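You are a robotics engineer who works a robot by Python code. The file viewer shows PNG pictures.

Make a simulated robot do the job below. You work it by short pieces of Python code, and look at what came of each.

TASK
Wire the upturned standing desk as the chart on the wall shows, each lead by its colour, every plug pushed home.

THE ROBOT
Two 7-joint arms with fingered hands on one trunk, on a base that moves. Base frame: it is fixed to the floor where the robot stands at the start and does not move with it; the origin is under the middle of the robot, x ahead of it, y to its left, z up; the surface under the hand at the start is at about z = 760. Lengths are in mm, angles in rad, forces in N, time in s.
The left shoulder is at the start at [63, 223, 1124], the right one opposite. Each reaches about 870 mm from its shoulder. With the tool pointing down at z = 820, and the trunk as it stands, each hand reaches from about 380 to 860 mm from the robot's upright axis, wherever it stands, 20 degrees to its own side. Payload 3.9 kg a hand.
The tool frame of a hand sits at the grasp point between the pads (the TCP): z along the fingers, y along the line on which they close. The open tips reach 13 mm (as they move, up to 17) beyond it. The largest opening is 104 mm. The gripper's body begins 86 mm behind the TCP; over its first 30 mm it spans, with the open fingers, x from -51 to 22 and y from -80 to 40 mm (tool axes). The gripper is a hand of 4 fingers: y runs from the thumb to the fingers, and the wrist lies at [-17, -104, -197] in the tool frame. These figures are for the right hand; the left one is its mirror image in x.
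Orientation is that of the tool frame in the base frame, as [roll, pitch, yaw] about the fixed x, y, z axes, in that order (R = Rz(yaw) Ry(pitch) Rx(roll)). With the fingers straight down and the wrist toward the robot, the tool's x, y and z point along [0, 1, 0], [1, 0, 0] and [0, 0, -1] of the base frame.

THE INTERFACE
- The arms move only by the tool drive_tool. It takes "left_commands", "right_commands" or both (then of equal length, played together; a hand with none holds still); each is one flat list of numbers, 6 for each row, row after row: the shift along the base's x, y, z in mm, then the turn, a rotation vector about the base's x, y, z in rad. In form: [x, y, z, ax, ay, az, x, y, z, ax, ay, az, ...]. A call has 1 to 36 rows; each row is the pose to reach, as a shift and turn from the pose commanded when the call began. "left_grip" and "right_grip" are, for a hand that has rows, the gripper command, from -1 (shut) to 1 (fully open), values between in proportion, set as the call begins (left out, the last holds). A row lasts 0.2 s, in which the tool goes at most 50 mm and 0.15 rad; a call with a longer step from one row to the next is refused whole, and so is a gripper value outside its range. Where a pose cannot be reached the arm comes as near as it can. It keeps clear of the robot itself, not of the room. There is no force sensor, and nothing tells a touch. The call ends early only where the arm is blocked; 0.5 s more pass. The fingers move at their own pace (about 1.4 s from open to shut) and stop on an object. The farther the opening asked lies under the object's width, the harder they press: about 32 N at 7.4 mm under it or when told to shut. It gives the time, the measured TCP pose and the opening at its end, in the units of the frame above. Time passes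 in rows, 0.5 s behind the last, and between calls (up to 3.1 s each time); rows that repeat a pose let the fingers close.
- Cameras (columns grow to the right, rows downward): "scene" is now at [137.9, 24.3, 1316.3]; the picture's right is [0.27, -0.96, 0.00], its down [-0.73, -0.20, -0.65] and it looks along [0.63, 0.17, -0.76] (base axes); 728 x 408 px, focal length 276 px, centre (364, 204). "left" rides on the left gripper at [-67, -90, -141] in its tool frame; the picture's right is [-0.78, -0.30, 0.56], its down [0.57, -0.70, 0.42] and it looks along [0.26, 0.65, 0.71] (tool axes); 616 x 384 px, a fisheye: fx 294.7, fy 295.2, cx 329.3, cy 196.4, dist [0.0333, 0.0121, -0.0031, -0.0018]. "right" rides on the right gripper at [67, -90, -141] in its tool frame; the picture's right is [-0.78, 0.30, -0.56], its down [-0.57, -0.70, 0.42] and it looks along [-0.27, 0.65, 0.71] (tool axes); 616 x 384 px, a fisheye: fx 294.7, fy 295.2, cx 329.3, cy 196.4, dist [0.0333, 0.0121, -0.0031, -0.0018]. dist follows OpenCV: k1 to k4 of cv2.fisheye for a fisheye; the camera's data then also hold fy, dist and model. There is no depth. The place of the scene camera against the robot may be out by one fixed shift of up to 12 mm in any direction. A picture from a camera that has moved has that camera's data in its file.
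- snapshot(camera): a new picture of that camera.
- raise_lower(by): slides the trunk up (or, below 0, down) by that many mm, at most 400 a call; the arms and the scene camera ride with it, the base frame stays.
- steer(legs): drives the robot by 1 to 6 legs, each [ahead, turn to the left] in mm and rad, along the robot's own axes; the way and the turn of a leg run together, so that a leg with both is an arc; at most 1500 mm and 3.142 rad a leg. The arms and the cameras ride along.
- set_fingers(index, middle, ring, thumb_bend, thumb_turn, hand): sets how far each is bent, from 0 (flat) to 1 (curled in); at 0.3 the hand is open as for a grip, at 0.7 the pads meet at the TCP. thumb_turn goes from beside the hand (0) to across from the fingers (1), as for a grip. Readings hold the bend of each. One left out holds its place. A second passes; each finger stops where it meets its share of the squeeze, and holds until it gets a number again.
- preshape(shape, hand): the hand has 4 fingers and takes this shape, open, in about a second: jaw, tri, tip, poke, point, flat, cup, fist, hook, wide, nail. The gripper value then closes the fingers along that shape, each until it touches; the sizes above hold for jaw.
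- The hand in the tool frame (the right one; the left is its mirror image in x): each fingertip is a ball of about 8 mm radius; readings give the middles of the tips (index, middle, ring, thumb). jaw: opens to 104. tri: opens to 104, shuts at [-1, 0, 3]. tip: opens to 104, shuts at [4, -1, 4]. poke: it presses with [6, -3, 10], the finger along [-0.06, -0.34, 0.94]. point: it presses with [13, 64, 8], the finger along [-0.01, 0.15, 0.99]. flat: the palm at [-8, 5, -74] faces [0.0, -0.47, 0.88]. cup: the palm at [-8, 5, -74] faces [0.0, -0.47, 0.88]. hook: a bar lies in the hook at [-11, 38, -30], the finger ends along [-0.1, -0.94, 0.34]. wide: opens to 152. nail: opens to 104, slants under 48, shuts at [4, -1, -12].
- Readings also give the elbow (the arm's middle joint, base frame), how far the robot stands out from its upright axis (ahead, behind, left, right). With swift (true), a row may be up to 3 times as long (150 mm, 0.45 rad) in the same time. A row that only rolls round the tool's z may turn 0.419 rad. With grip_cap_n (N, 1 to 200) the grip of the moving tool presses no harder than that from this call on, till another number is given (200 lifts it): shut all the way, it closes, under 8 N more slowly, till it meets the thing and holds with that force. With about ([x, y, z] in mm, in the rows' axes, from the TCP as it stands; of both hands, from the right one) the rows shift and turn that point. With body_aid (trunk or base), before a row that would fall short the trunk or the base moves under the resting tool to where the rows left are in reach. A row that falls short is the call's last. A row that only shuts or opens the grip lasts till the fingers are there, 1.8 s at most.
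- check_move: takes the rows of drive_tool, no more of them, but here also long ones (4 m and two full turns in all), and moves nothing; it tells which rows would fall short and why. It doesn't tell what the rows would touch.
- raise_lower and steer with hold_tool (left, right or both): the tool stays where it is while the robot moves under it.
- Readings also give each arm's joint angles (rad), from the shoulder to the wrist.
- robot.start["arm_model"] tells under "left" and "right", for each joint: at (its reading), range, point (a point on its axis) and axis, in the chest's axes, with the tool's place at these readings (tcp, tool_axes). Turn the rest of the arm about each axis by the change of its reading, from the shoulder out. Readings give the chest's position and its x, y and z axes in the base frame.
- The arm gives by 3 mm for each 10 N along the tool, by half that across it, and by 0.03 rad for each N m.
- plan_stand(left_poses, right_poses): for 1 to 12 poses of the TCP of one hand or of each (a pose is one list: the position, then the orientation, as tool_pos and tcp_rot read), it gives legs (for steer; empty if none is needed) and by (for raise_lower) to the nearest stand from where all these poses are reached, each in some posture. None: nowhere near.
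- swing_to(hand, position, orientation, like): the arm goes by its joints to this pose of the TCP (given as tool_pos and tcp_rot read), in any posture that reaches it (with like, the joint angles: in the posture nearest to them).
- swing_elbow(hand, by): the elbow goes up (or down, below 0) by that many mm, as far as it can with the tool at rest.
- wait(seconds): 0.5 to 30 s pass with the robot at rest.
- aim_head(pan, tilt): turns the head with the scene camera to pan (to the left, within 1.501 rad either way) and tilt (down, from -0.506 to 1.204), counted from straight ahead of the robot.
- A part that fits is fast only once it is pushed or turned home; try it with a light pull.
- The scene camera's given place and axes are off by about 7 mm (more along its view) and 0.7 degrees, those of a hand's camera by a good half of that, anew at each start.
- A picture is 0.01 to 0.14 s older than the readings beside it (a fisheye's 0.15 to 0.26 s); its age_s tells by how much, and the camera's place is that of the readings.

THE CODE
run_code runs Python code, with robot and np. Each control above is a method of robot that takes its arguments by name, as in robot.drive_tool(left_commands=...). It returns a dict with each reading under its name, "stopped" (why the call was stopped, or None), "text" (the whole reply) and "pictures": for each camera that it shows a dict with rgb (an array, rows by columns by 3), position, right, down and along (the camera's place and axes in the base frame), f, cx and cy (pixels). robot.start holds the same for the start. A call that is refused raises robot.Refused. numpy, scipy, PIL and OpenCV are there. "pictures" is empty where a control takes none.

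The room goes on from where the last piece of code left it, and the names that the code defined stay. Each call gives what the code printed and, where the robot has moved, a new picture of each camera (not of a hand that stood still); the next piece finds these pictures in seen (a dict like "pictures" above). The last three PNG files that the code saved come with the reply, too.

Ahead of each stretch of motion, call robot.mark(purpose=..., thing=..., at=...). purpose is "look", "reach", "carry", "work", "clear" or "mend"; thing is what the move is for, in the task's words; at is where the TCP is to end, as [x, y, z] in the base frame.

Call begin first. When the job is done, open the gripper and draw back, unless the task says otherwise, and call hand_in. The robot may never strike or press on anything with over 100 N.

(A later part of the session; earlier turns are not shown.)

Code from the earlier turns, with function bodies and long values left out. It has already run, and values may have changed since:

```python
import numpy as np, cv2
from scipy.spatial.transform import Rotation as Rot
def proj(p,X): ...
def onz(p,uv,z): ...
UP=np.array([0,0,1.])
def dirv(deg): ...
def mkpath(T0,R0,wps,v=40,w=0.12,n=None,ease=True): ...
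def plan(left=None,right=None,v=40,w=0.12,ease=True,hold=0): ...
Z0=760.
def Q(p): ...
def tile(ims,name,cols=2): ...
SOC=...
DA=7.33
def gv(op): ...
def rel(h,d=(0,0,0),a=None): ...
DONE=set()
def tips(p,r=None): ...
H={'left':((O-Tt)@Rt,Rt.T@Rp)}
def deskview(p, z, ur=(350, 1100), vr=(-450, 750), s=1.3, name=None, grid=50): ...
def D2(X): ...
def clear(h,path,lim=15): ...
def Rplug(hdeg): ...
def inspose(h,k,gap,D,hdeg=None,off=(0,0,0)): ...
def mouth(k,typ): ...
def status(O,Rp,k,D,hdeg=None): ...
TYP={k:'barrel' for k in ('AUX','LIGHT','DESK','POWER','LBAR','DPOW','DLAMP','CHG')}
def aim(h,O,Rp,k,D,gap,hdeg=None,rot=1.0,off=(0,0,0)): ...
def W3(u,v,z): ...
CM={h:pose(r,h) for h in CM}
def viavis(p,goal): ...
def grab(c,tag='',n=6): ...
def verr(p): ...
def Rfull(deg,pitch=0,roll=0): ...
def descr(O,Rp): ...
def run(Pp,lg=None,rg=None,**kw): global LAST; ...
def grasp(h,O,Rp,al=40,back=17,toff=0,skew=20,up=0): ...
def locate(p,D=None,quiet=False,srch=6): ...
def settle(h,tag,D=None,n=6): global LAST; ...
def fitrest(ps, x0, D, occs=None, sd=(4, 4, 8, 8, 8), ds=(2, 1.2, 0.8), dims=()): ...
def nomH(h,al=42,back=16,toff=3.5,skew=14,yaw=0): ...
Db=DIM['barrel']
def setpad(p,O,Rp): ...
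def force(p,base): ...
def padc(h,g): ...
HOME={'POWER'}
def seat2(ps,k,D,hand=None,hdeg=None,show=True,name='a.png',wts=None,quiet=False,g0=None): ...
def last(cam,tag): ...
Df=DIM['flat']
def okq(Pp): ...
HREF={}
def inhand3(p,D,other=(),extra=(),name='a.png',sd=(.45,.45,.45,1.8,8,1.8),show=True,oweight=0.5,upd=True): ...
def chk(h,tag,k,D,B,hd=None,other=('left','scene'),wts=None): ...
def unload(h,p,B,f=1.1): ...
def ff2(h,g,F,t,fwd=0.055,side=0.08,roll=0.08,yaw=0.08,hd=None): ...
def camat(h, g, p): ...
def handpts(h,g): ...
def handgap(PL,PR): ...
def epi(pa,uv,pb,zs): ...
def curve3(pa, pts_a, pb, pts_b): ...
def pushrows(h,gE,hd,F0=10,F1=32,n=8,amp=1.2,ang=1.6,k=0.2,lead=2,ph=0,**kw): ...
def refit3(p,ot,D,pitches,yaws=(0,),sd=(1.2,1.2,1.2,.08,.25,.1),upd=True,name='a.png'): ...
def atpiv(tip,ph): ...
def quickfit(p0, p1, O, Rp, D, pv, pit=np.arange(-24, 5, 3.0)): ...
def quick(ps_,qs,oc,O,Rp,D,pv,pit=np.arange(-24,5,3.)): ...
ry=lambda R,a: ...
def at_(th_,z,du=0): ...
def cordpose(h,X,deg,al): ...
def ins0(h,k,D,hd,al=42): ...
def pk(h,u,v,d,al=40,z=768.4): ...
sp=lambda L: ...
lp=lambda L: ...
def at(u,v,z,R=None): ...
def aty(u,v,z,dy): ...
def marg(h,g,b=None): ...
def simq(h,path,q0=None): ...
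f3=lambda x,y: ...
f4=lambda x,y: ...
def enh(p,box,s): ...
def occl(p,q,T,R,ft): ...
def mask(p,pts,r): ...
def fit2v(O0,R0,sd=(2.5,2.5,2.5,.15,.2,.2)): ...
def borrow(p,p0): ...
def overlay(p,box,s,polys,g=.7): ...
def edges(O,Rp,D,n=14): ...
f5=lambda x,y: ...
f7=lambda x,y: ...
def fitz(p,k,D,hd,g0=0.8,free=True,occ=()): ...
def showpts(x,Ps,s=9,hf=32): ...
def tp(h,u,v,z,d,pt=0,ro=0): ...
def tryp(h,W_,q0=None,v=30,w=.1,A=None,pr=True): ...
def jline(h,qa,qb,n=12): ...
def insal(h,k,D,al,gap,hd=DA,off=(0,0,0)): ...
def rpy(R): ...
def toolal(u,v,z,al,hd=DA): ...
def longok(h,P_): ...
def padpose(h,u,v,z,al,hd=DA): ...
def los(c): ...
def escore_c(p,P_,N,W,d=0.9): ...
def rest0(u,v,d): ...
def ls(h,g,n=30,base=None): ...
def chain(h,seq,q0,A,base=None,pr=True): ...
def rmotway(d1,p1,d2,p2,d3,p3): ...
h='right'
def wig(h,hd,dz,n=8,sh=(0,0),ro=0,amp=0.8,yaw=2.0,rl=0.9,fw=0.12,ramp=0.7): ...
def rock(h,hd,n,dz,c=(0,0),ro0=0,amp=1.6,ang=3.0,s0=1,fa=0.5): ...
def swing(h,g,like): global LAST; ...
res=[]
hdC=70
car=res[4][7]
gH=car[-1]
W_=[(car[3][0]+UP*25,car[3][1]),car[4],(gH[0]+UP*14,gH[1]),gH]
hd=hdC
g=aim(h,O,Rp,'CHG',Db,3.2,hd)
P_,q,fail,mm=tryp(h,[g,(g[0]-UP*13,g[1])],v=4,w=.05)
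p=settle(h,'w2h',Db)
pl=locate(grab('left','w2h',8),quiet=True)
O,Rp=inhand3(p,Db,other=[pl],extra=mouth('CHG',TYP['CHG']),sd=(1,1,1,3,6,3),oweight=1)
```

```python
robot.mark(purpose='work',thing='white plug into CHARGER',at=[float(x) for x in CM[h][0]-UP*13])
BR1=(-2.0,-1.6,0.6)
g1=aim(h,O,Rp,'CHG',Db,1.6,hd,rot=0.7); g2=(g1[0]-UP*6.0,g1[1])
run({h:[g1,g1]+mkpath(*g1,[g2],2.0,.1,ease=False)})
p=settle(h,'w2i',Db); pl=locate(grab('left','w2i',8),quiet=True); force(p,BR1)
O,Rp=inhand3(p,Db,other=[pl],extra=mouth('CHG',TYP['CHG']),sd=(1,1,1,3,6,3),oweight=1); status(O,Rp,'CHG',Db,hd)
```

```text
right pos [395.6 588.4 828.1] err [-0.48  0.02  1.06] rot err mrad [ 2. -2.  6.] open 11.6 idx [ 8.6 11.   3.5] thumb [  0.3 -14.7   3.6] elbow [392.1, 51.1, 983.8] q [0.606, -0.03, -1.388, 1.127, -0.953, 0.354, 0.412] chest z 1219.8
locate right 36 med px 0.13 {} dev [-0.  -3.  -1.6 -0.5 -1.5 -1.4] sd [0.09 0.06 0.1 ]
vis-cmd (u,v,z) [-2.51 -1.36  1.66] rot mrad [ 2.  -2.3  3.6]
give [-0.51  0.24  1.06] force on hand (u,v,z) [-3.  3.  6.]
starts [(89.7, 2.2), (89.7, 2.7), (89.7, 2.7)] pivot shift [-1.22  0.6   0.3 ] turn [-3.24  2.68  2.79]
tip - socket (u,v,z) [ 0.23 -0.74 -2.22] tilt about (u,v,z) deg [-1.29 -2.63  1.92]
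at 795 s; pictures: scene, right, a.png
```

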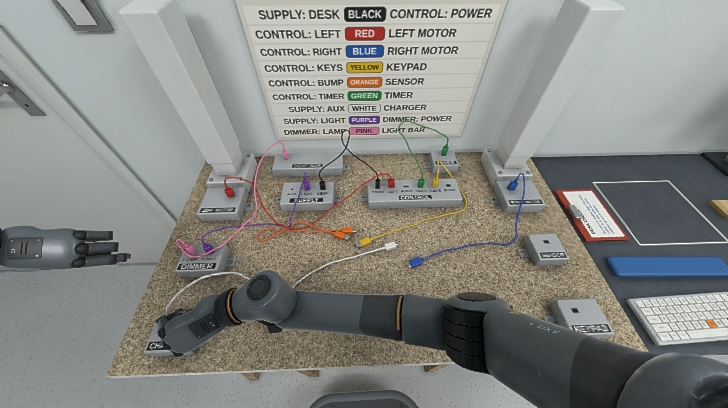

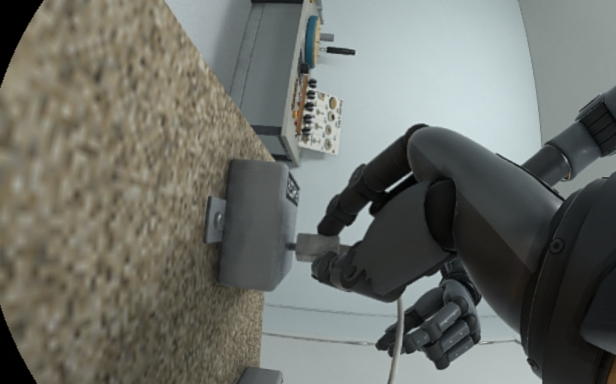

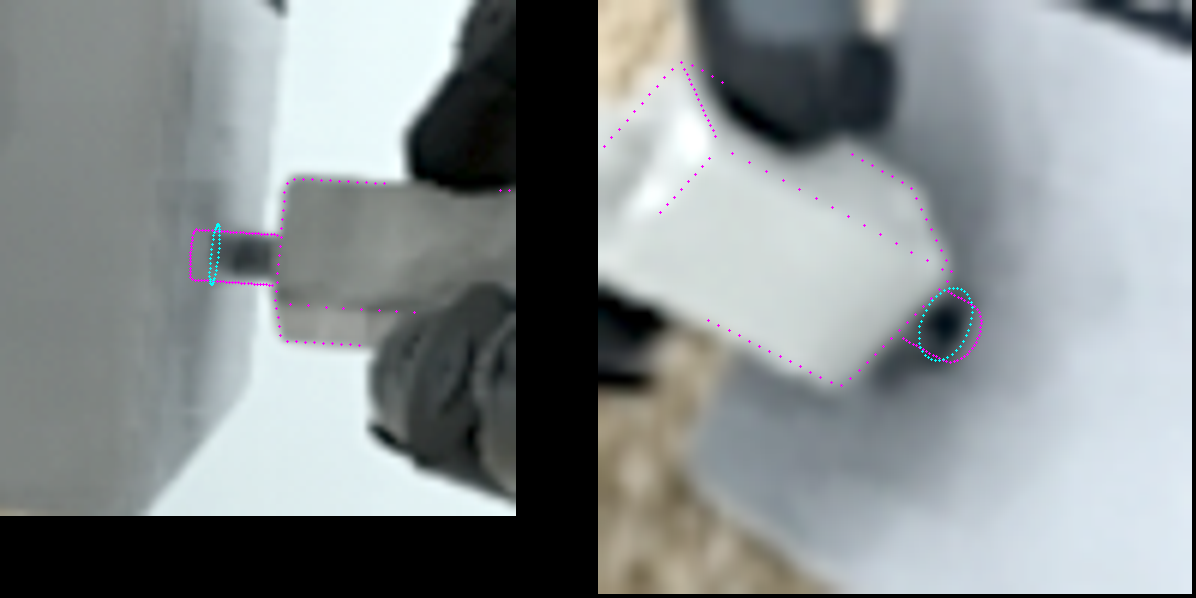

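```python
g0=unload(h,p,BR1,1.0); gE=(g0[0]-UP*4.0-dirv(hd)*0.6,g0[1])
run({h:pushrows(h,gE,hd,F0=6,F1=22,n=8,amp=1.0,ang=1.8,lead=3,side=0.05)},rg=-1,grip_cap_n=25)
p,O,Rp,gap,lean=chk(h,'w2j','CHG',Db,BR1,hd,other=('left',)); print([((t-O)@Rp).round(1) for t in tips(p,p['r'])[::3]], 'lean fwd/left',np.round([lean@dirv(hd+90),-lean@dirv(hd)],1))
```

```text
right pos [395.4 587.3 824.1] err [-1.52 -1.4   4.38] rot err mrad [ 7. -1. -0.] open 9.2 idx [ 8.6 11.   3.5] thumb [ -0.6 -12.9   2.1] elbow [394.8, 53.8, 986.1] q [0.625, -0.017, -1.463, 1.154, -0.712, 0.274, 0.257] chest z 1220.8
locate right 32 med px 0.2 {} dev [ 1.4 -1.6 -3.5  8.3  0.   6.2] sd [0.09 0.06 0.1 ]
locate right 35 med px 0.12 {} dev [-0.2 -1.8 -1.7  0.3 -1.3 -1.1] sd [0.08 0.05 0.08]
vis-cmd (u,v,z) [-3.92 -2.05  4.76] rot mrad [ 5.7 -1.9 -1.5]
give [-1.92 -0.45  4.16] force on hand (u,v,z) [-8.  5. 22.]
pads [array([-14.2,   1.1,  20.2]), array([  8.1, -11.4,  22.1])]
CHG w2j GAP 4.52 offset [-0.03 -0.02] lean [ 0.33 -4.82  3.44] score 49
[array([-16.7, -11.7,   3.7]), array([-17. ,  13.8,   6.1])] lean fwd/left [-2.   4.4]
at 798 s; pictures: scene, right, a.png
```

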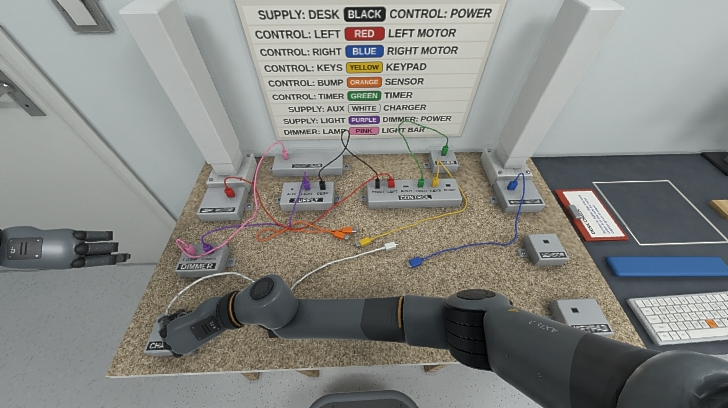

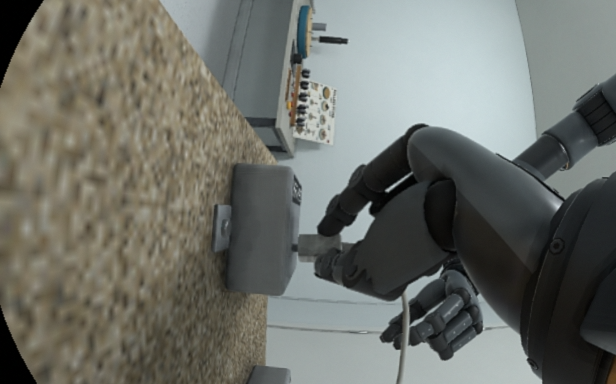

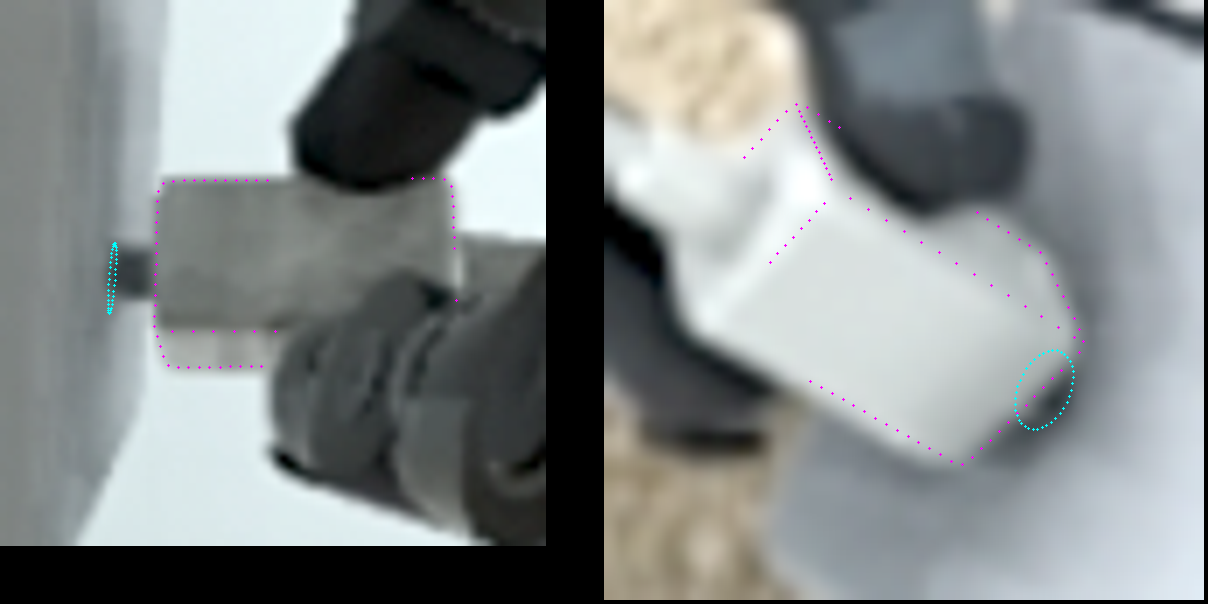

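```python
run({h:rock(h,hd,6,5.8,c=(1.3,-1.9),ro0=2.0,amp=1.2,ang=2.2,s0=-1)})
def chk2(h,tag,k,D,B,hd,other):
    p,O,Rp,gap,lean=chk(h,tag,k,D,B,hd,other=other); print([((t-O)@Rp).round(1) for t in tips(p,p['r'])[::3]], 'lean fwd/left',np.round([lean@dirv(hd+90),-lean@dirv(hd)],1)); return p,O,Rp,gap,lean
p,O,Rp,gap,lean=chk2(h,'w2k','CHG',Db,BR1,hd,('left',))
```

```text
right pos [396.2 588.3 821.4] err [-3.13 -0.91  7.48] rot err mrad [ 9. -2.  0.] open 9.2 idx [ 8.6 11.   3.5] thumb [ -0.2 -12.9   2.6] elbow [394.4, 52.8, 986.3] q [0.637, -0.021, -1.494, 1.141, -0.531, 0.279, 0.124] chest z 1220.6
locate right 34 med px 0.14 {} dev [ 0.9 -2.2 -1.1 -3.8 -5.7  5. ] sd [0.07 0.06 0.08]
vis-cmd (u,v,z) [-4.03 -1.55  6.42] rot mrad [ 3.3 -8.   5. ]
give [-2.03  0.05  5.82] force on hand (u,v,z) [-9. 10. 33.]
pads [array([-12. ,   1.8,  16.4]), array([ 10.4, -10.3,  17.1])]
CHG w2k GAP -0.01 offset [ 0.1  -0.03] lean [ 3.88 -1.36  3.02] score 45
[array([-16.5, -12. ,   1.8]), array([-17.5,  13.4,   3.6])] lean fwd/left [-4.1 -0. ]
at 801 s; pictures: scene, right, a.png
```

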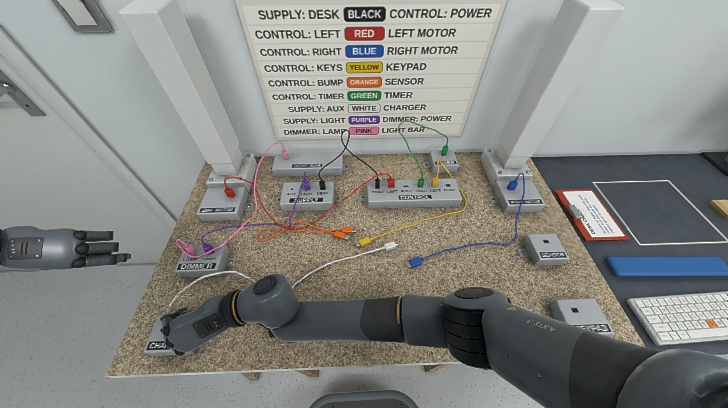

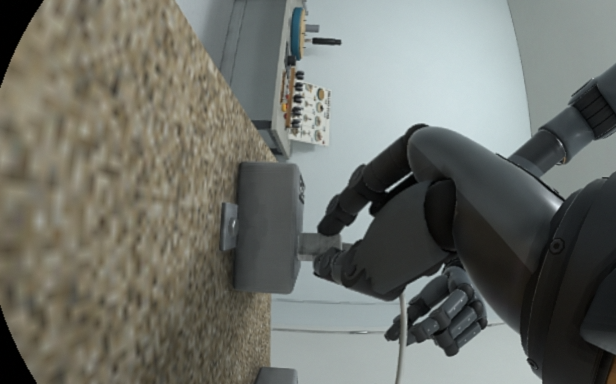

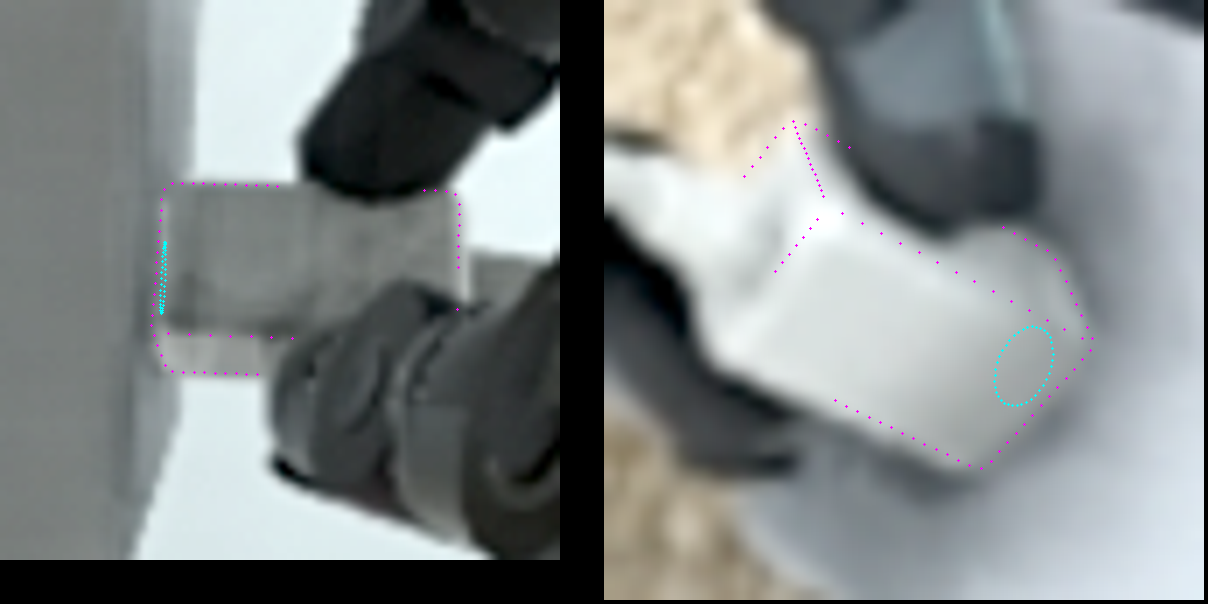

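```python
run({h:rock(h,hd,2,0.9,c=(0.8,0),amp=1.1,ang=2.0)+[]})
LAST=robot.wait(seconds=0.5)
p,O,Rp,gap,lean=chk2(h,'w2l','CHG',Db,BR1,hd,('left',))
```

```text
right pos [396.3 588.6 821.1] err [-3.31 -1.36  8.08] rot err mrad [12. -1.  1.] open 9.2 idx [ 8.6 11.   3.5] thumb [ -0.2 -12.9   2.6] elbow [401.3, 49.8, 990.0] q [0.66, -0.019, -1.525, 1.148, -0.422, 0.264, 0.049] chest z 1221.3
locate right 33 med px 0.16 {} dev [ 0.4 -2.4 -2.7 -0.4  0.7  0.2] sd [0.07 0.06 0.09]
vis-cmd (u,v,z) [-4.39 -1.83  6.91] rot mrad [ 9.8 -3.1  1.7]
give [-2.39 -0.23  6.31] force on hand (u,v,z) [-10.  10.  35.]
pads [array([-12. ,   2.3,  16.1]), array([  9.3, -10.8,  15. ])]
CHG w2l GAP 0.04 offset [0.12 0.01] lean [ 4.42 -2.16  1.71] score 45
[array([-16.2, -12. ,   1.3]), array([-15.4,  12.9,   4. ])] lean fwd/left [-4.9  0.5]
at 803 s; pictures: scene, a.png
```

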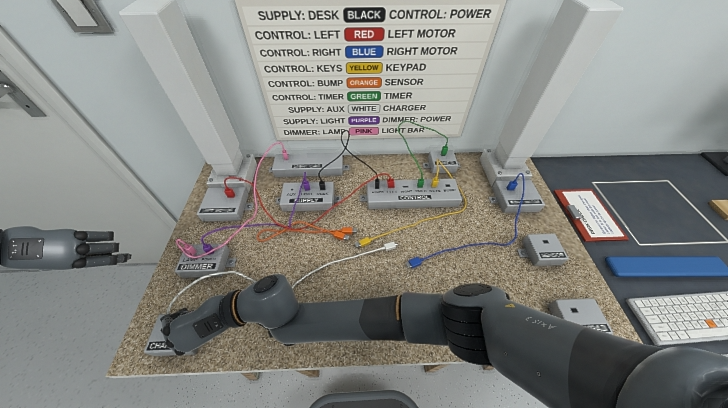

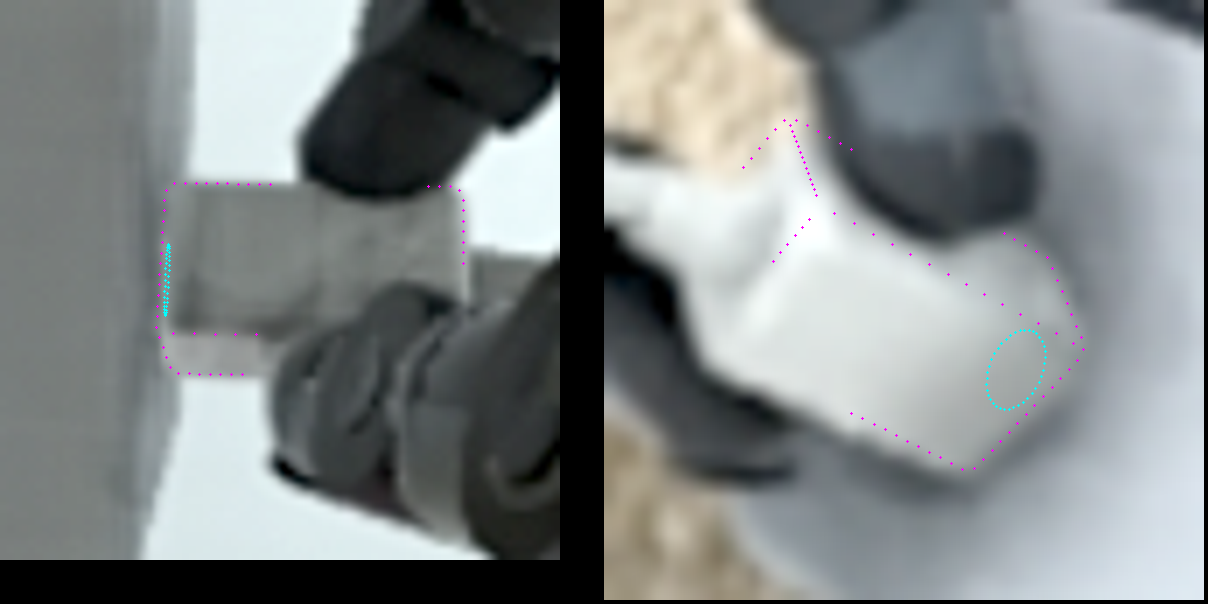

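```python
pR=p; pl=last('left','w2l'); s=locate(grab('scene','w2l',8),quiet=True)
tile([enh(pl,(330,185,420,275),10),enh(s,(165,220,240,295),12)],'a.png',2)
pr21=last('right','pn21')
cs=curve3(pl,[(371,241),(362,240),(357,246),(363,253),(375,250),(388,242),(398,232),(399,219),(390,210),(372,203),(355,206)],s,[(186,245),(182,241),(177,240),(178,245),(183,252),(192,256),(203,254),(215,249),(228,242),(240,231),(252,222)])
```

```text
(371, 241) [630.  581.6 838.9] t 3.3 0.3
(362, 240) [638.2 572.3 842.2] t 0.5 0.0
(357, 246) [640.9 578.8 848.6] t 1.4 0.0
(363, 253) [645.3 583.5 841.4] t 1.3 0.0
(375, 250) [732.1 489.5 753.5] t 9.2 0.0
(388, 242) [692.8 512.1 759.3] t 8.1 0.0
(398, 232) [642.5 548.4 785.6] t 6.2 0.0
(399, 219) [626.6 550.  797.7] t 5.8 7.6
(390, 210) [623.1 539.7 806.6] t 6.0 6.6
(372, 203) [607.9 548.8 836.5] t 4.9 0.0
(355, 206) [608.4 557.8 858.2] t 3.8 0.0
at 803 s; pictures: a.png
```

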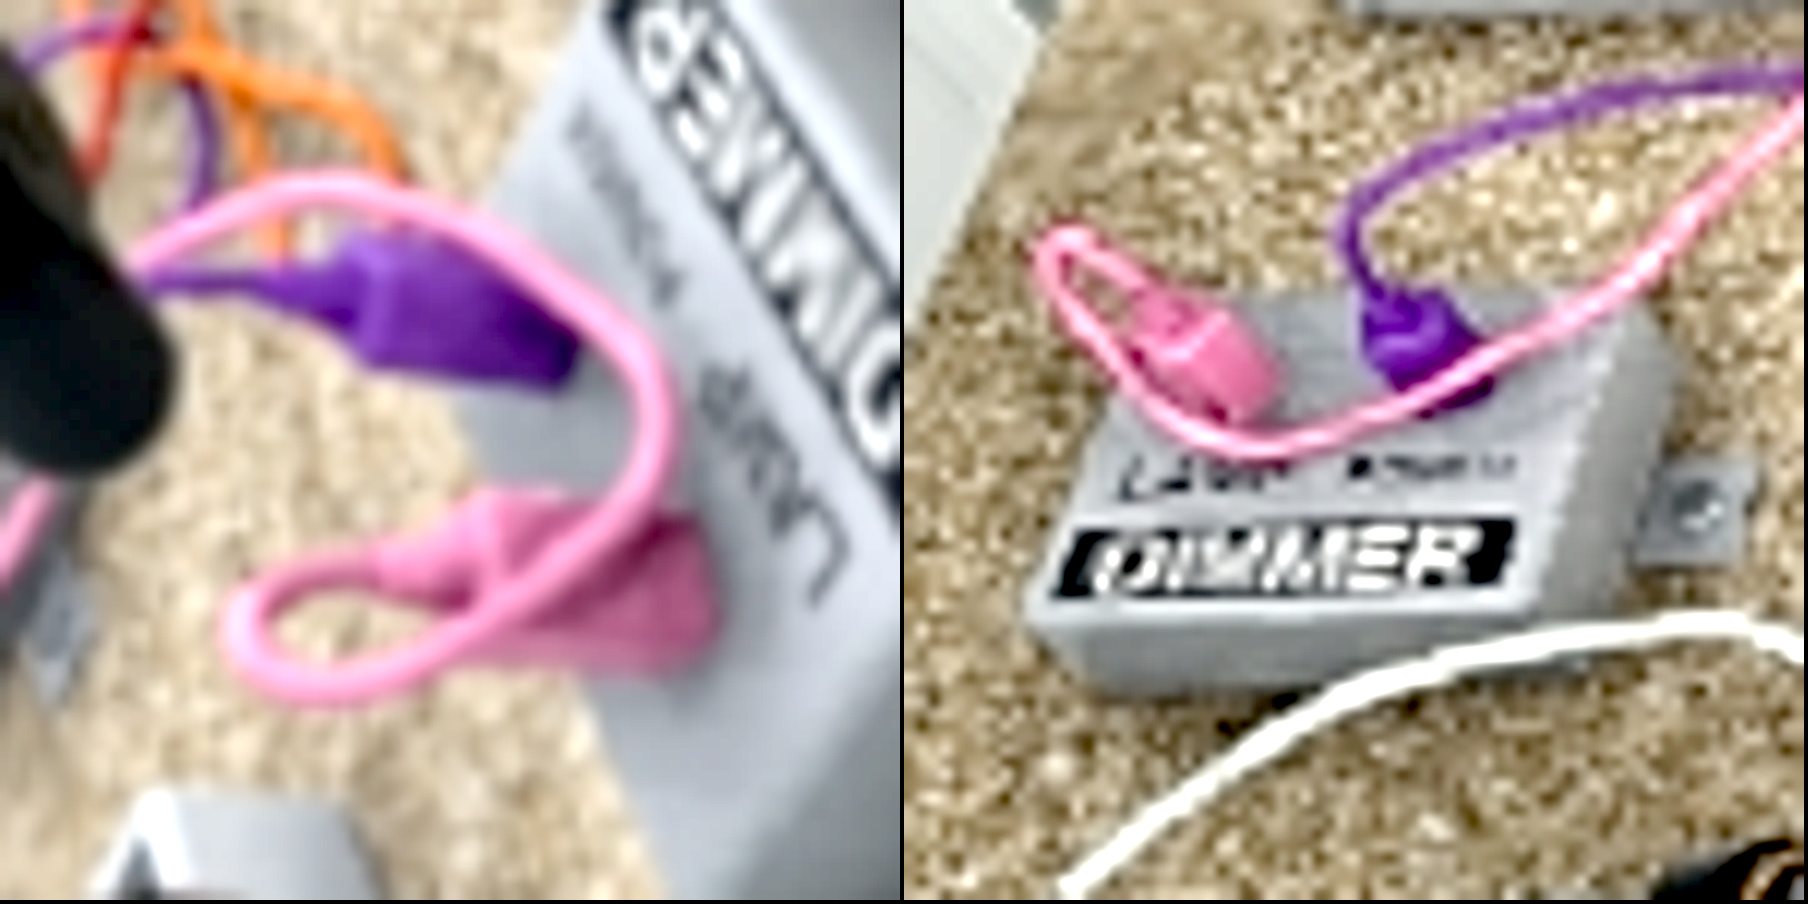

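```python
WC=np.array([onz(Q(s),np.array(uv,float),z) for uv,z in [((168,308),860),((172,295),868),((185,283),868),((205,274),860),((230,272),845),((250,277),825)]]); print(np.array([D2(x) for x in WC]).round())
hdL=-17; gG=grasp('left',SOC['DLAMP']+UP*0.5,Rplug(hdL),44,19.5,1.0,14); gP=(gG[0]-dirv(hdL)*30+UP*26,gG[1])
Xs,rs=handpts('left',gG); print('to white',(np.linalg.norm(Xs[:,None]-WC[None],axis=2)-rs[:,None]).min()); clear('left',[gP,gG],20)
P_,q,fail,mm=tryp('left',[gP,gG])
h='right'; gU=unload(h,pR,BR1,0.95); b0=(gU[0]-dirv(hd)*22+UP*5,gU[1]); b1=(gU[0]-dirv(hd)*48+UP*22,gU[1])
H['right']=nomH('right',36,18,3.5)
for d,pt in ((225,60),(215,55),(230,70)):
    b2=tp(h,460,420,875,d,pt); c=camat(h,b2,pR); print(d,pt,D2(c['position']).round(),proj(c,SOC['DLAMP']).round(),round(np.linalg.norm(c['position']-SOC['DLAMP'])),handgap([gG],[b2]),end=' '); tryp(h,[b0,b1,b2])
```

```text
[[482. 537. 860.]
 [504. 534. 868.]
 [528. 518. 868.]
 [550. 489. 860.]
 [560. 445. 845.]
 [556. 408. 825.]]
to white 55.11489289802209
clear left [(9.0, ('idxDIP', 'plug DLAMP'), 1), (9.5, ('idxDIP', 'plug DPOW'), 1), (13.3, ('thIP', 'plug DLAMP'), 1), (16.0, ('midPIP', 'plug DLAMP'), 1), (18.1, ('thIP', 'DIMMER'), 1)]
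7 fail [] margin 0.77 worst 132 [ 0.45  1.47 -1.36  1.32  0.11  1.07 -0.14]
225 60 [405. 273. 990.] [356. 317.] 425 151 11 fail [] margin 0.42 worst 77 [ 1.56  0.3  -1.9   1.9   0.26 -0.34  0.76]
215 55 [ 390.  290. 1001.] [370. 289.] 428 145 12 fail [] margin 0.43 worst 77 [ 1.5   0.28 -1.83  1.93  0.42 -0.51  0.75]
230 70 [405. 257. 965.] [324. 330.] 427 156 9 fail [] margin 0.42 worst 77 [ 1.38  0.36 -1.86  1.92  0.02 -0.36  0.65]
at 803 s; pictures: none, as the robot has not moved
```

```python
X=D2(onz(Q(s),np.array([409.5,264.5]),Z0+6)); print(X)
B1O,B1R=fitrest([s],rest0(X[0],X[1],110),Df,sd=(8,8,12,4,3)); X=D2(onz(Q(s),np.array([396,245.]),Z0+6)); W1O,W1R=fitrest([s],rest0(X[0],X[1],-75),Db,sd=(8,8,12,6,6))
deskview(s,Z0+3,(500,900),(-350,500),2.0,'a.png')
B1R=Rfull(descr(B1O,B1R)[0]); gB=grasp(h,B1O,B1R,38,18,3.5,14); hB=(gB[0]+UP*24,gB[1]); ls(h,gB); print('RIGHT'); ls(h,ins0(h,'RIGHT',Df,DA,38))
```

```text
[600.21  39.39 768.18]
O [591.6  115.74 768.52] desk [601.54  39.31 768.52] dir 116.0 pitch(nose down) 1.2 roll -1.4
score 67.5 {}
O [642.74 154.78 771.51] desk [657.24  71.51 771.51] dir -70.1 pitch(nose down) -5.3 roll 8.0
score 58.4 {}
O [591.6  115.74 768.52] desk [601.54  39.31 768.52] dir 116.0 pitch(nose down) 1.2 roll -1.4
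    [ 1.16  1.23 -1.94  1.71 -2.25 -0.09 -1.66] 0.62
    [ 0.33  1.23 -1.17  1.97  0.54 -0.23  1.39] 0.55
    [-0.22  0.14 -0.08  1.96  0.71 -1.19  0.16] 0.55
    [-0.21  0.39 -0.22  1.97  0.81 -1.02  0.32] 0.54
    [ 0.29  1.22 -1.11  1.98  0.61 -0.26  1.3 ] 0.54
    [ 0.2   1.17 -0.98  1.99  0.74 -0.33  1.13] 0.52
RIGHT
    [ 0.47  0.78 -0.92  1.32 -0.41  0.15  0.34] 1.18
    [ 0.48  0.79 -0.94  1.34 -0.34  0.14  0.28] 1.18
    [ 0.45  0.75 -0.86  1.29 -0.59  0.19  0.48] 1.15
    [ 0.45  0.75 -0.84  1.28 -0.63  0.2   0.5 ] 1.15
    [ 0.52  0.84 -1.02  1.46  0.24  0.04 -0.24] 1.06
    [ 0.52  0.84 -1.02  1.47  0.31  0.02 -0.3 ] 1.05
at 803 s; pictures: a.png
```

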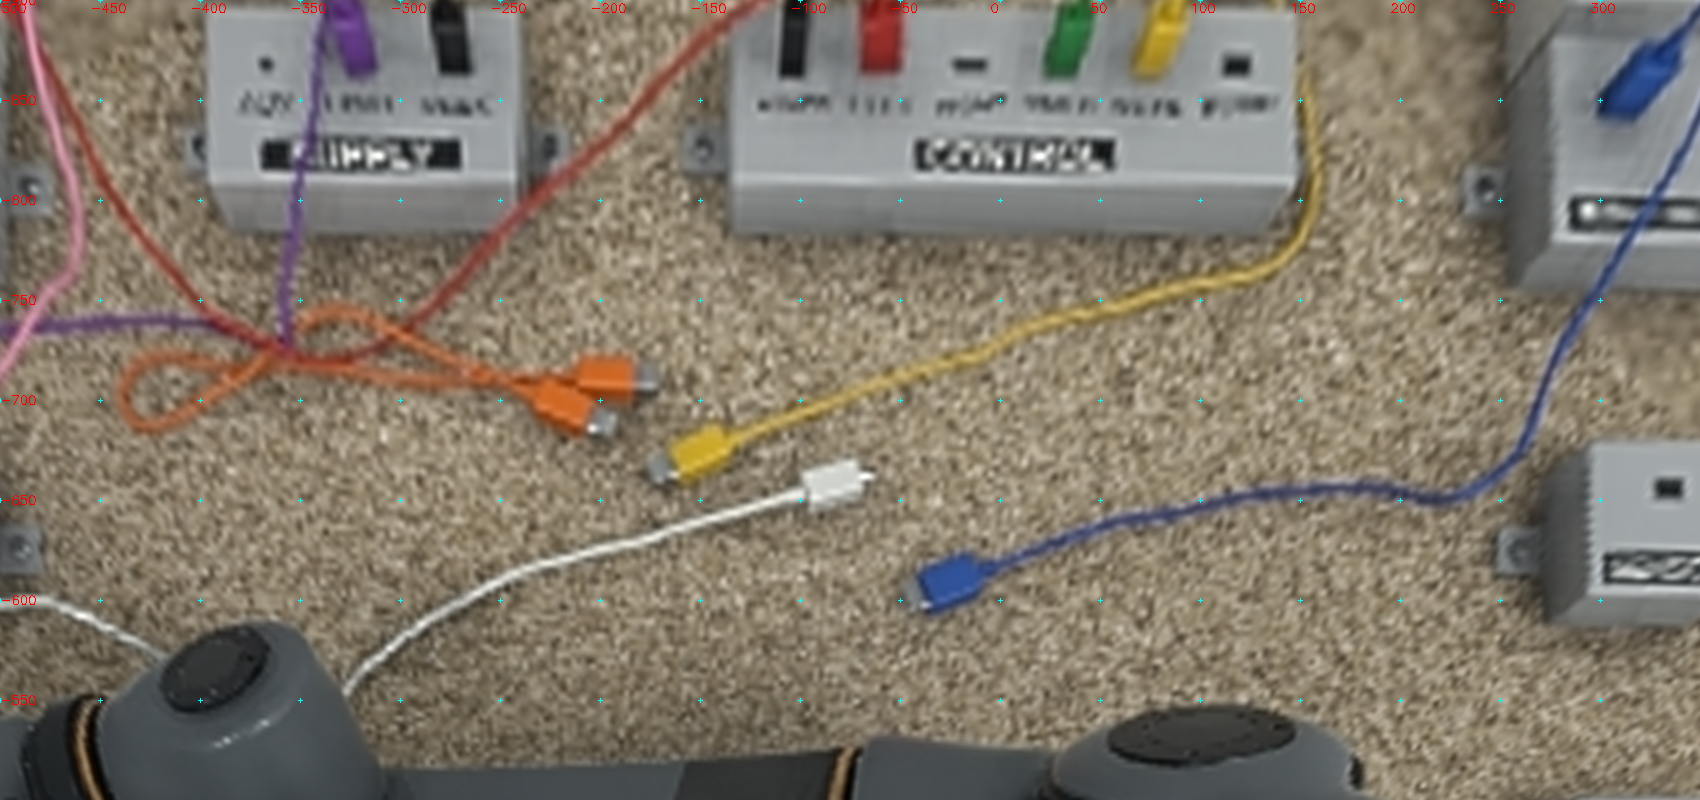

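```python
b2=(gU[0]-dirv(hd)*95+UP*80,gU[1])
PR=[gU,gU]+mkpath(*gU,[b0],11,.13,ease=False)+mkpath(*b0,[b1,b2],24,.13); clear(h,PR,15)
BLp=(-1.7,-2.0,3.0); gP2=(gP[0]-W3(*BLp),gP[1]); PL=mkpath(*CM['left'],[gP2],n=len(PR)); print(len(PL),handgap(PL,PR)); assert okq({'left':PL,'right':PR}) is True
robot.mark(purpose='clear',thing='let go of the white plug in CHARGER; left hand to the pink plug in DIMMER LAMP',at=[float(x) for x in b2[0]])
run(plan(right=[gU],v=6,ease=False)); run({'left':PL,'right':PR},rg=gv(32),lg=gv(24)); DONE.add('CHG'); HOME.add('CHG')
p=settle('left','dl1'); pr=settle('right','dl1')
P1=fitz(p,'DLAMP',Db,-17); P2=fitz(p,'DPOW',Db,30); P3=fitz(pr,'CHG',Db,72); P4=fitz(p,'CHG',Db,72)
tile([showpts(p,[P1,P2],7,55),showpts(pr,[P3],10,35)],'a.png',2)
```

```text
clear right [(6.3, ('thIP', 'CHG'), 1)]
11 124
right pos [397.  589.5 821.9] err [-0.38  0.04  2.88] rot err mrad [ 2. -3. -1.] open 9.7 idx [ 8.6 11.   3.5] thumb [  1.1 -14.2   2.6] elbow [406.7, 52.2, 994.2] q [0.668, -0.01, -1.532, 1.166, -0.426, 0.246, 0.063] chest z 1219.9
left pos [532.  662.2 847.3] err [0.33 0.68 0.53] rot err mrad [3. 2. 3.] open 26.3 idx [-9.  18.6  3.5] thumb [ -0.3 -22.6   3.5] elbow [185.0, 708.9, 1209.1] q [0.391, 1.588, -1.33, 1.435, 0.133, 1.08, -0.162] chest z 1220.1
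right pos [365.1 500.7 899.7] err [0.21 0.51 0.68] rot err mrad [ 3. -1. -1.] open 32.8 idx [ 9.2 24.3  4.2] thumb [ -0.1 -26.2   3.2] elbow [454.7, -43.3, 1025.9] q [0.784, 0.363, -1.623, 1.782, -0.478, -0.01, 0.239] chest z 1220.1
locate left 63 med px 0.19 0 dev [-0.4 -0.6  1.   1.5  0.9  1.1] sd [0.23 0.28 0.36]
vis-cmd (u,v,z) [-1.56 -0.38  2.45] rot mrad [4.9 1.1 4.8]
locate right 44 med px 0.09 0 dev [ 1.  -4.2 -1.4 -0.5 -2.4 -0.7] sd [0.2  0.14 0.3 ]
locate right 47 med px 0.09 0 dev [ 0.6 -3.  -1.3 -0.1 -2.4 -0.4] sd [0.19 0.14 0.29]
vis-cmd (u,v,z) [-1.71 -0.58  0.4 ] rot mrad [ 2.5 -1.2 -2.1]
dl1 DLAMP gap 1.50 side 0.84 lean 1.3 yaw -19.1
dl1 DPOW gap 0.28 side 0.34 lean -0.3 yaw 27.4
dl1 CHG gap -0.47 side -0.27 lean 0.3 yaw 75.4
dl1 CHG gap 1.57 side -0.58 lean -2.3 yaw 65.2
at 808 s; pictures: scene, right, left, a.png
```

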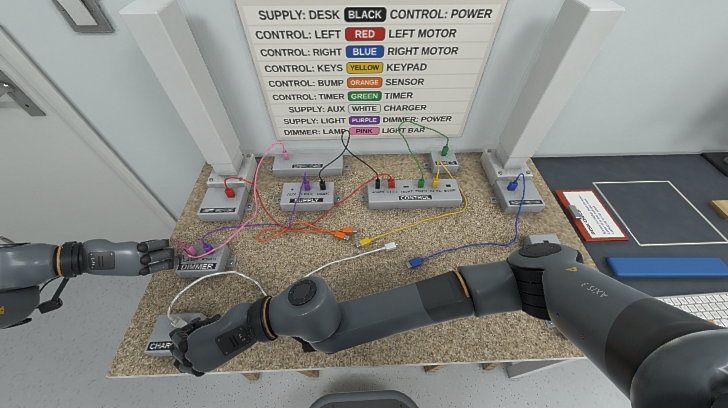

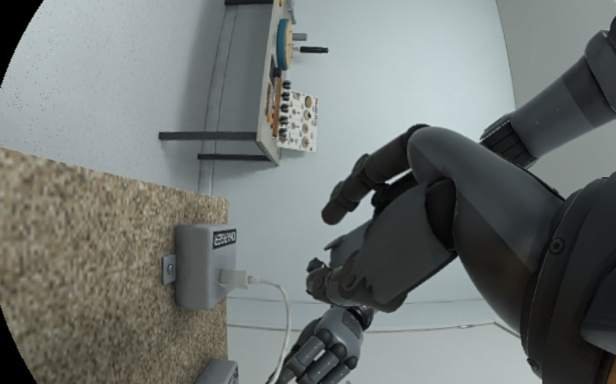

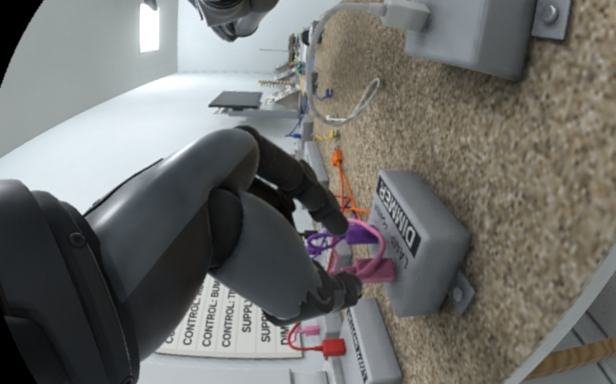

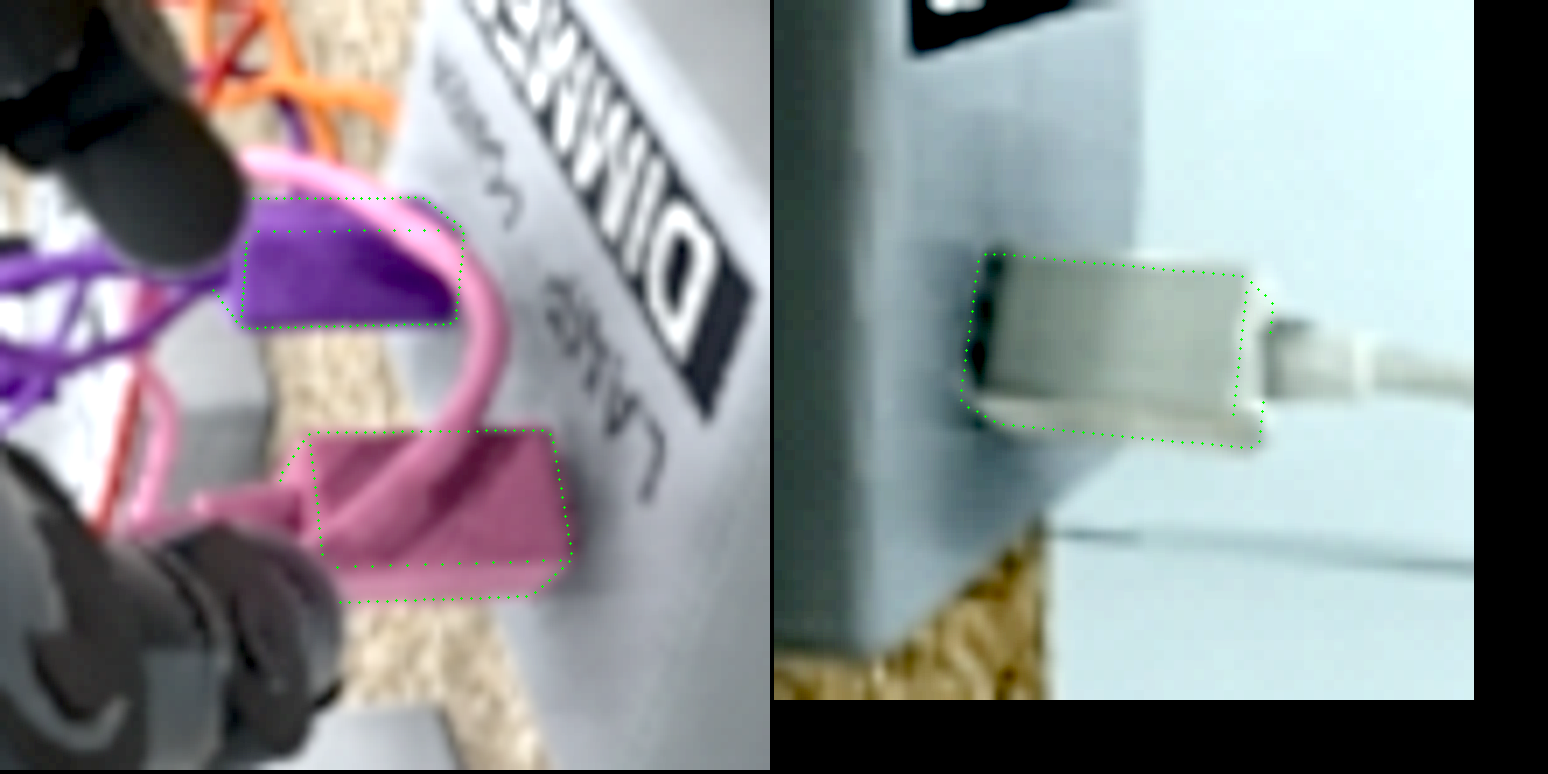

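```python
h='left'; hd=-18
gG=grasp(h,SOC['DLAMP']+UP*1.2,Rplug(hd),44,19.5,0.8,14); T,R=gG; Cp=padc(h,gG); dR=Rot.from_rotvec(np.radians(-3.5)*dirv(hd)).as_matrix(); gG=(Cp+dR@(T-Cp)-dirv(hd+90)*0.8,dR@R)
g=viavis(p,gG); print(D2(g[0]-CM[h][0]))
robot.mark(purpose='reach',thing='pink plug in DIMMER LAMP, to press it fully home',at=[float(x) for x in gG[0]])
run(plan(left=[(g[0]-dirv(hd)*8+UP*9,g[1]),g],v=10,w=.05))
p=settle(h,'dl2'); BL=tuple(D2(verr(p))); O,Rp,gap,lean=seat2([p],'DLAMP',Db,h,hd); print([((t-O)@Rp).round(1) for t in tips(p,p['r'])[::3]]); fitz(p,'DPOW',Db,28);
```

```text
[ 27.19 -14.47 -24.74]
left pos [561.3 650.6 822.3] err [ 0.82 -0.04  0.27] rot err mrad [ 6.  2. -3.] open 26.3 idx [-9.  18.6  3.5] thumb [ -0.3 -22.6   3.5] elbow [216.7, 702.5, 1166.1] q [0.463, 1.412, -1.358, 1.23, 0.089, 1.168, -0.091] chest z 1220.1
locate left 57 med px 0.29 0 dev [-1.1 -1.4  0.9  2.1  1.2  1.5] sd [0.19 0.32 0.32]
vis-cmd (u,v,z) [-2.13  0.55  3.11] rot mrad [ 5.5  3.1 -1.8]
vis-cmd (u,v,z) [-2.13  0.55  3.11] rot mrad [ 5.5  3.1 -1.8]
DLAMP dl2 GAP 0.77 offset [0.08 0.07] lean [ 0.75  2.58 -1.51] score 44
[array([-21.9,  20.7,   3.3]), array([-17.7, -21.1,   4.1])]
dl2 DPOW gap 2.30 side -0.04 lean 0.7 yaw 21.6
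at 809 s; pictures: scene, left, a.png
```

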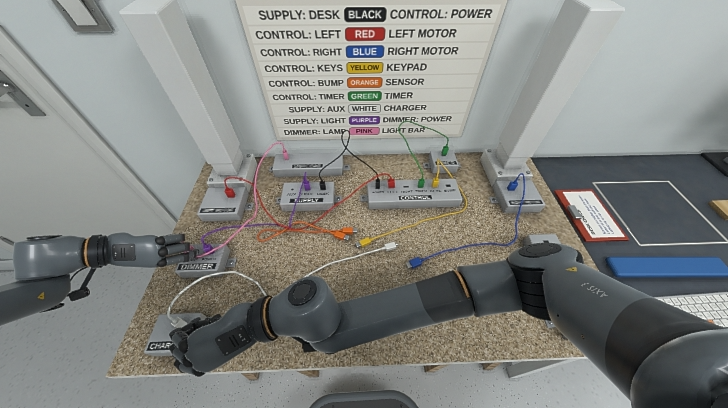

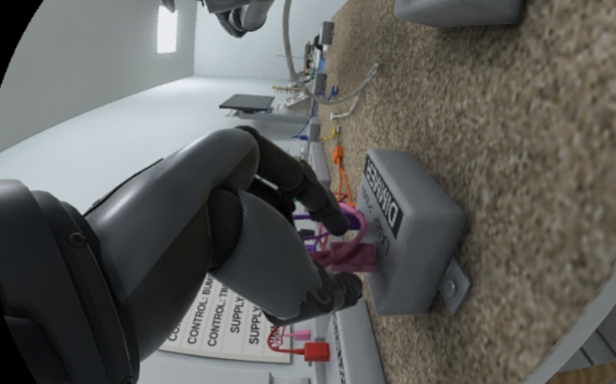

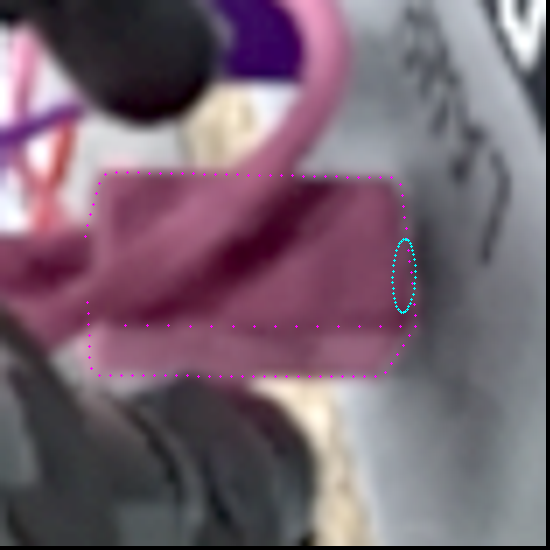

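```python
g=rel(h,dirv(hd)*2.5-UP*0.3); robot.mark(purpose='work',thing='press the pink plug home in DIMMER LAMP',at=[float(x) for x in g[0]-UP])
run({h:[g]},lg=-1,grip_cap_n=14); 
p0=settle(h,'dl3'); O0,R0_,gap0,_=seat2([p0],'DLAMP',Db,h,hd,show=False); print([((t-O0)@R0_).round(1) for t in tips(p0,p0['r'])[::3]])
g=CM[h]; run({h:[ff2(h,g,F,0.2*F,hd=hd,fwd=0.03) for F in (12,24,32)]},lg=-1,grip_cap_n=28)
run({h:rock(h,hd,4,1.2,amp=1.3,ang=2.2,fa=0.9)}); LAST=robot.wait(seconds=0.5)
p,O,Rp,gap,lean=chk2(h,'dl4','DLAMP',Db,BL,hd,())
```

```text
left pos [561.4 650.7 822.2] err [-1.46  0.84  0.47] rot err mrad [ 6.  2. -3.] open 16.8 idx [-7.4 14.4  4.1] thumb [  0.  -16.1   3.2] elbow [216.3, 701.9, 1165.8] q [0.466, 1.407, -1.358, 1.225, 0.087, 1.166, -0.087] chest z 1220.1
locate left 57 med px 0.27 0 dev [ 0.4 -1.1  0.7  2.2  1.8  1.3] sd [0.18 0.31 0.32]
vis-cmd (u,v,z) [-1.34 -0.11  2.7 ] rot mrad [ 6.2  2.8 -1.3]
DLAMP dl3 GAP 0.76 offset [0.04 0.04] lean [ 0.19  3.24 -0.28] score 43
[array([-20.8,  16.8,  -0.6]), array([-19.4, -14.6,  -0.6])]
left pos [563.7 650.5 819.3] err [-0.94 -1.75  3.98] rot err mrad [-2. -0.  0.] open 11.5 idx [-7.5 11.3  3. ] thumb [  2.5 -12.    1.9] elbow [217.0, 697.7, 1158.2] q [0.445, 1.384, -1.349, 1.204, 0.136, 1.176, -0.073] chest z 1220.3
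left pos [564.6 651.8 818.8] err [-0.04 -0.45  4.68] rot err mrad [ 0. -3. -5.] open 10.0 idx [-8.  11.   3.8] thumb [  2.  -11.7   2.1] elbow [217.8, 699.9, 1157.2] q [0.443, 1.379, -1.342, 1.196, 0.126, 1.182, -0.068] chest z 1220.2
locate left 46 med px 0.24 {} dev [-1.2 -0.4  1.6  0.5 -0.3  1. ] sd [0.18 0.3  0.29]
vis-cmd (u,v,z) [-2.2  -1.46  7.2 ] rot mrad [ 0.7  0.  -3.2]
give [-0.07 -2.01  4.09] force on hand (u,v,z) [  4. -16.  23.]
pads [array([ -3.2, -11.9,  18.3]), array([ 8.6, 10. , 19.3])]
DLAMP dl4 GAP 0.32 offset [0.02 0.02] lean [-0.39  4.19 -6.55] score 45
[array([-17.7,  12.8,  -2.1]), array([-19.6, -12. ,  -0.5])] lean fwd/left [3.9 1.7]
at 814 s; pictures: scene, left, a.png
```

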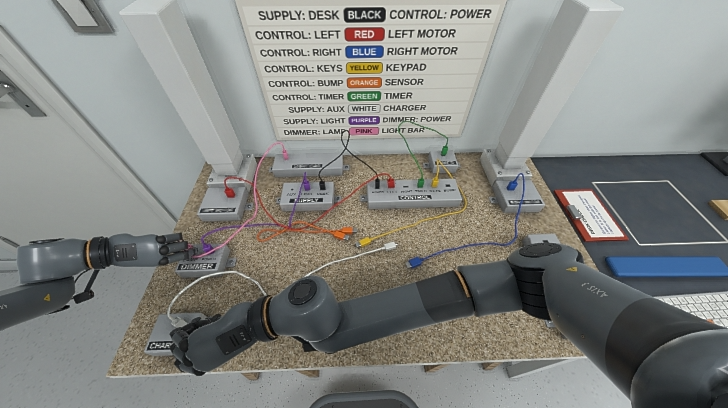

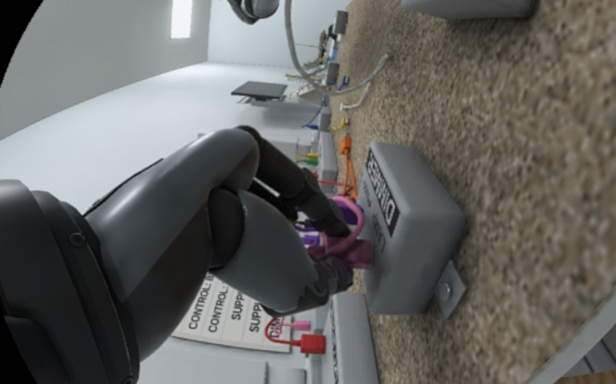

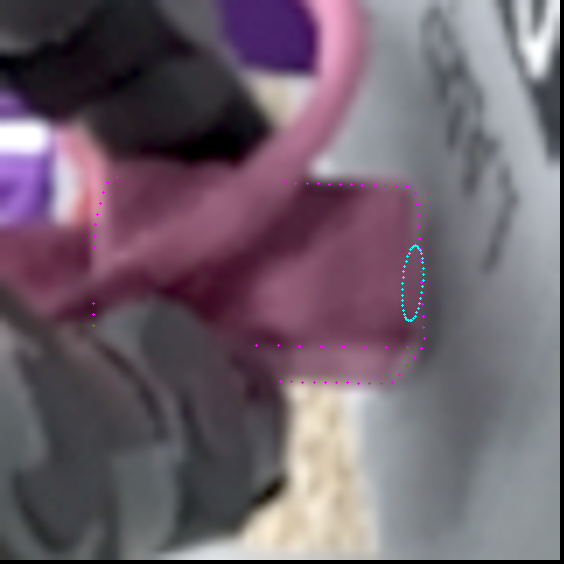

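```python
run({h:rock(h,hd,4,2.6,c=(-1.4,-0.3),amp=1.2,ang=2.0,fa=0.7)}); LAST=robot.wait(seconds=0.5)
p,O,Rp,gap,lean=chk2(h,'dl5','DLAMP',Db,BL,hd,())
```

```text
left pos [563.1 651.5 819.7] err [-0.12 -0.9   8.18] rot err mrad [-2. -7. -2.] open 10.6 idx [-8.  11.   3.8] thumb [  1.2 -12.7   1.4] elbow [215.1, 697.6, 1156.8] q [0.433, 1.377, -1.33, 1.196, 0.124, 1.183, -0.075] chest z 1220.3
locate left 45 med px 0.2 {} dev [-0.9 -1.   0.7  2.7  1.4  1.3] sd [0.2  0.32 0.31]
vis-cmd (u,v,z) [-1.52 -1.62  9.24] rot mrad [-1.1 -5.2 -1.8]
give [ 0.61 -2.17  6.12] force on hand (u,v,z) [ 10. -18.  34.]
pads [array([ -3.9, -11.7,  17.7]), array([ 7.1, 11.3, 18.4])]
DLAMP dl5 GAP 0.04 offset [0.01 0.01] lean [0.21 1.38 5.95] score 43
[array([-17.6,  12.5,   0.3]), array([-18.5, -12.9,  -2.3])] lean fwd/left [1.4 0.2]
at 817 s; pictures: scene, a.png
```

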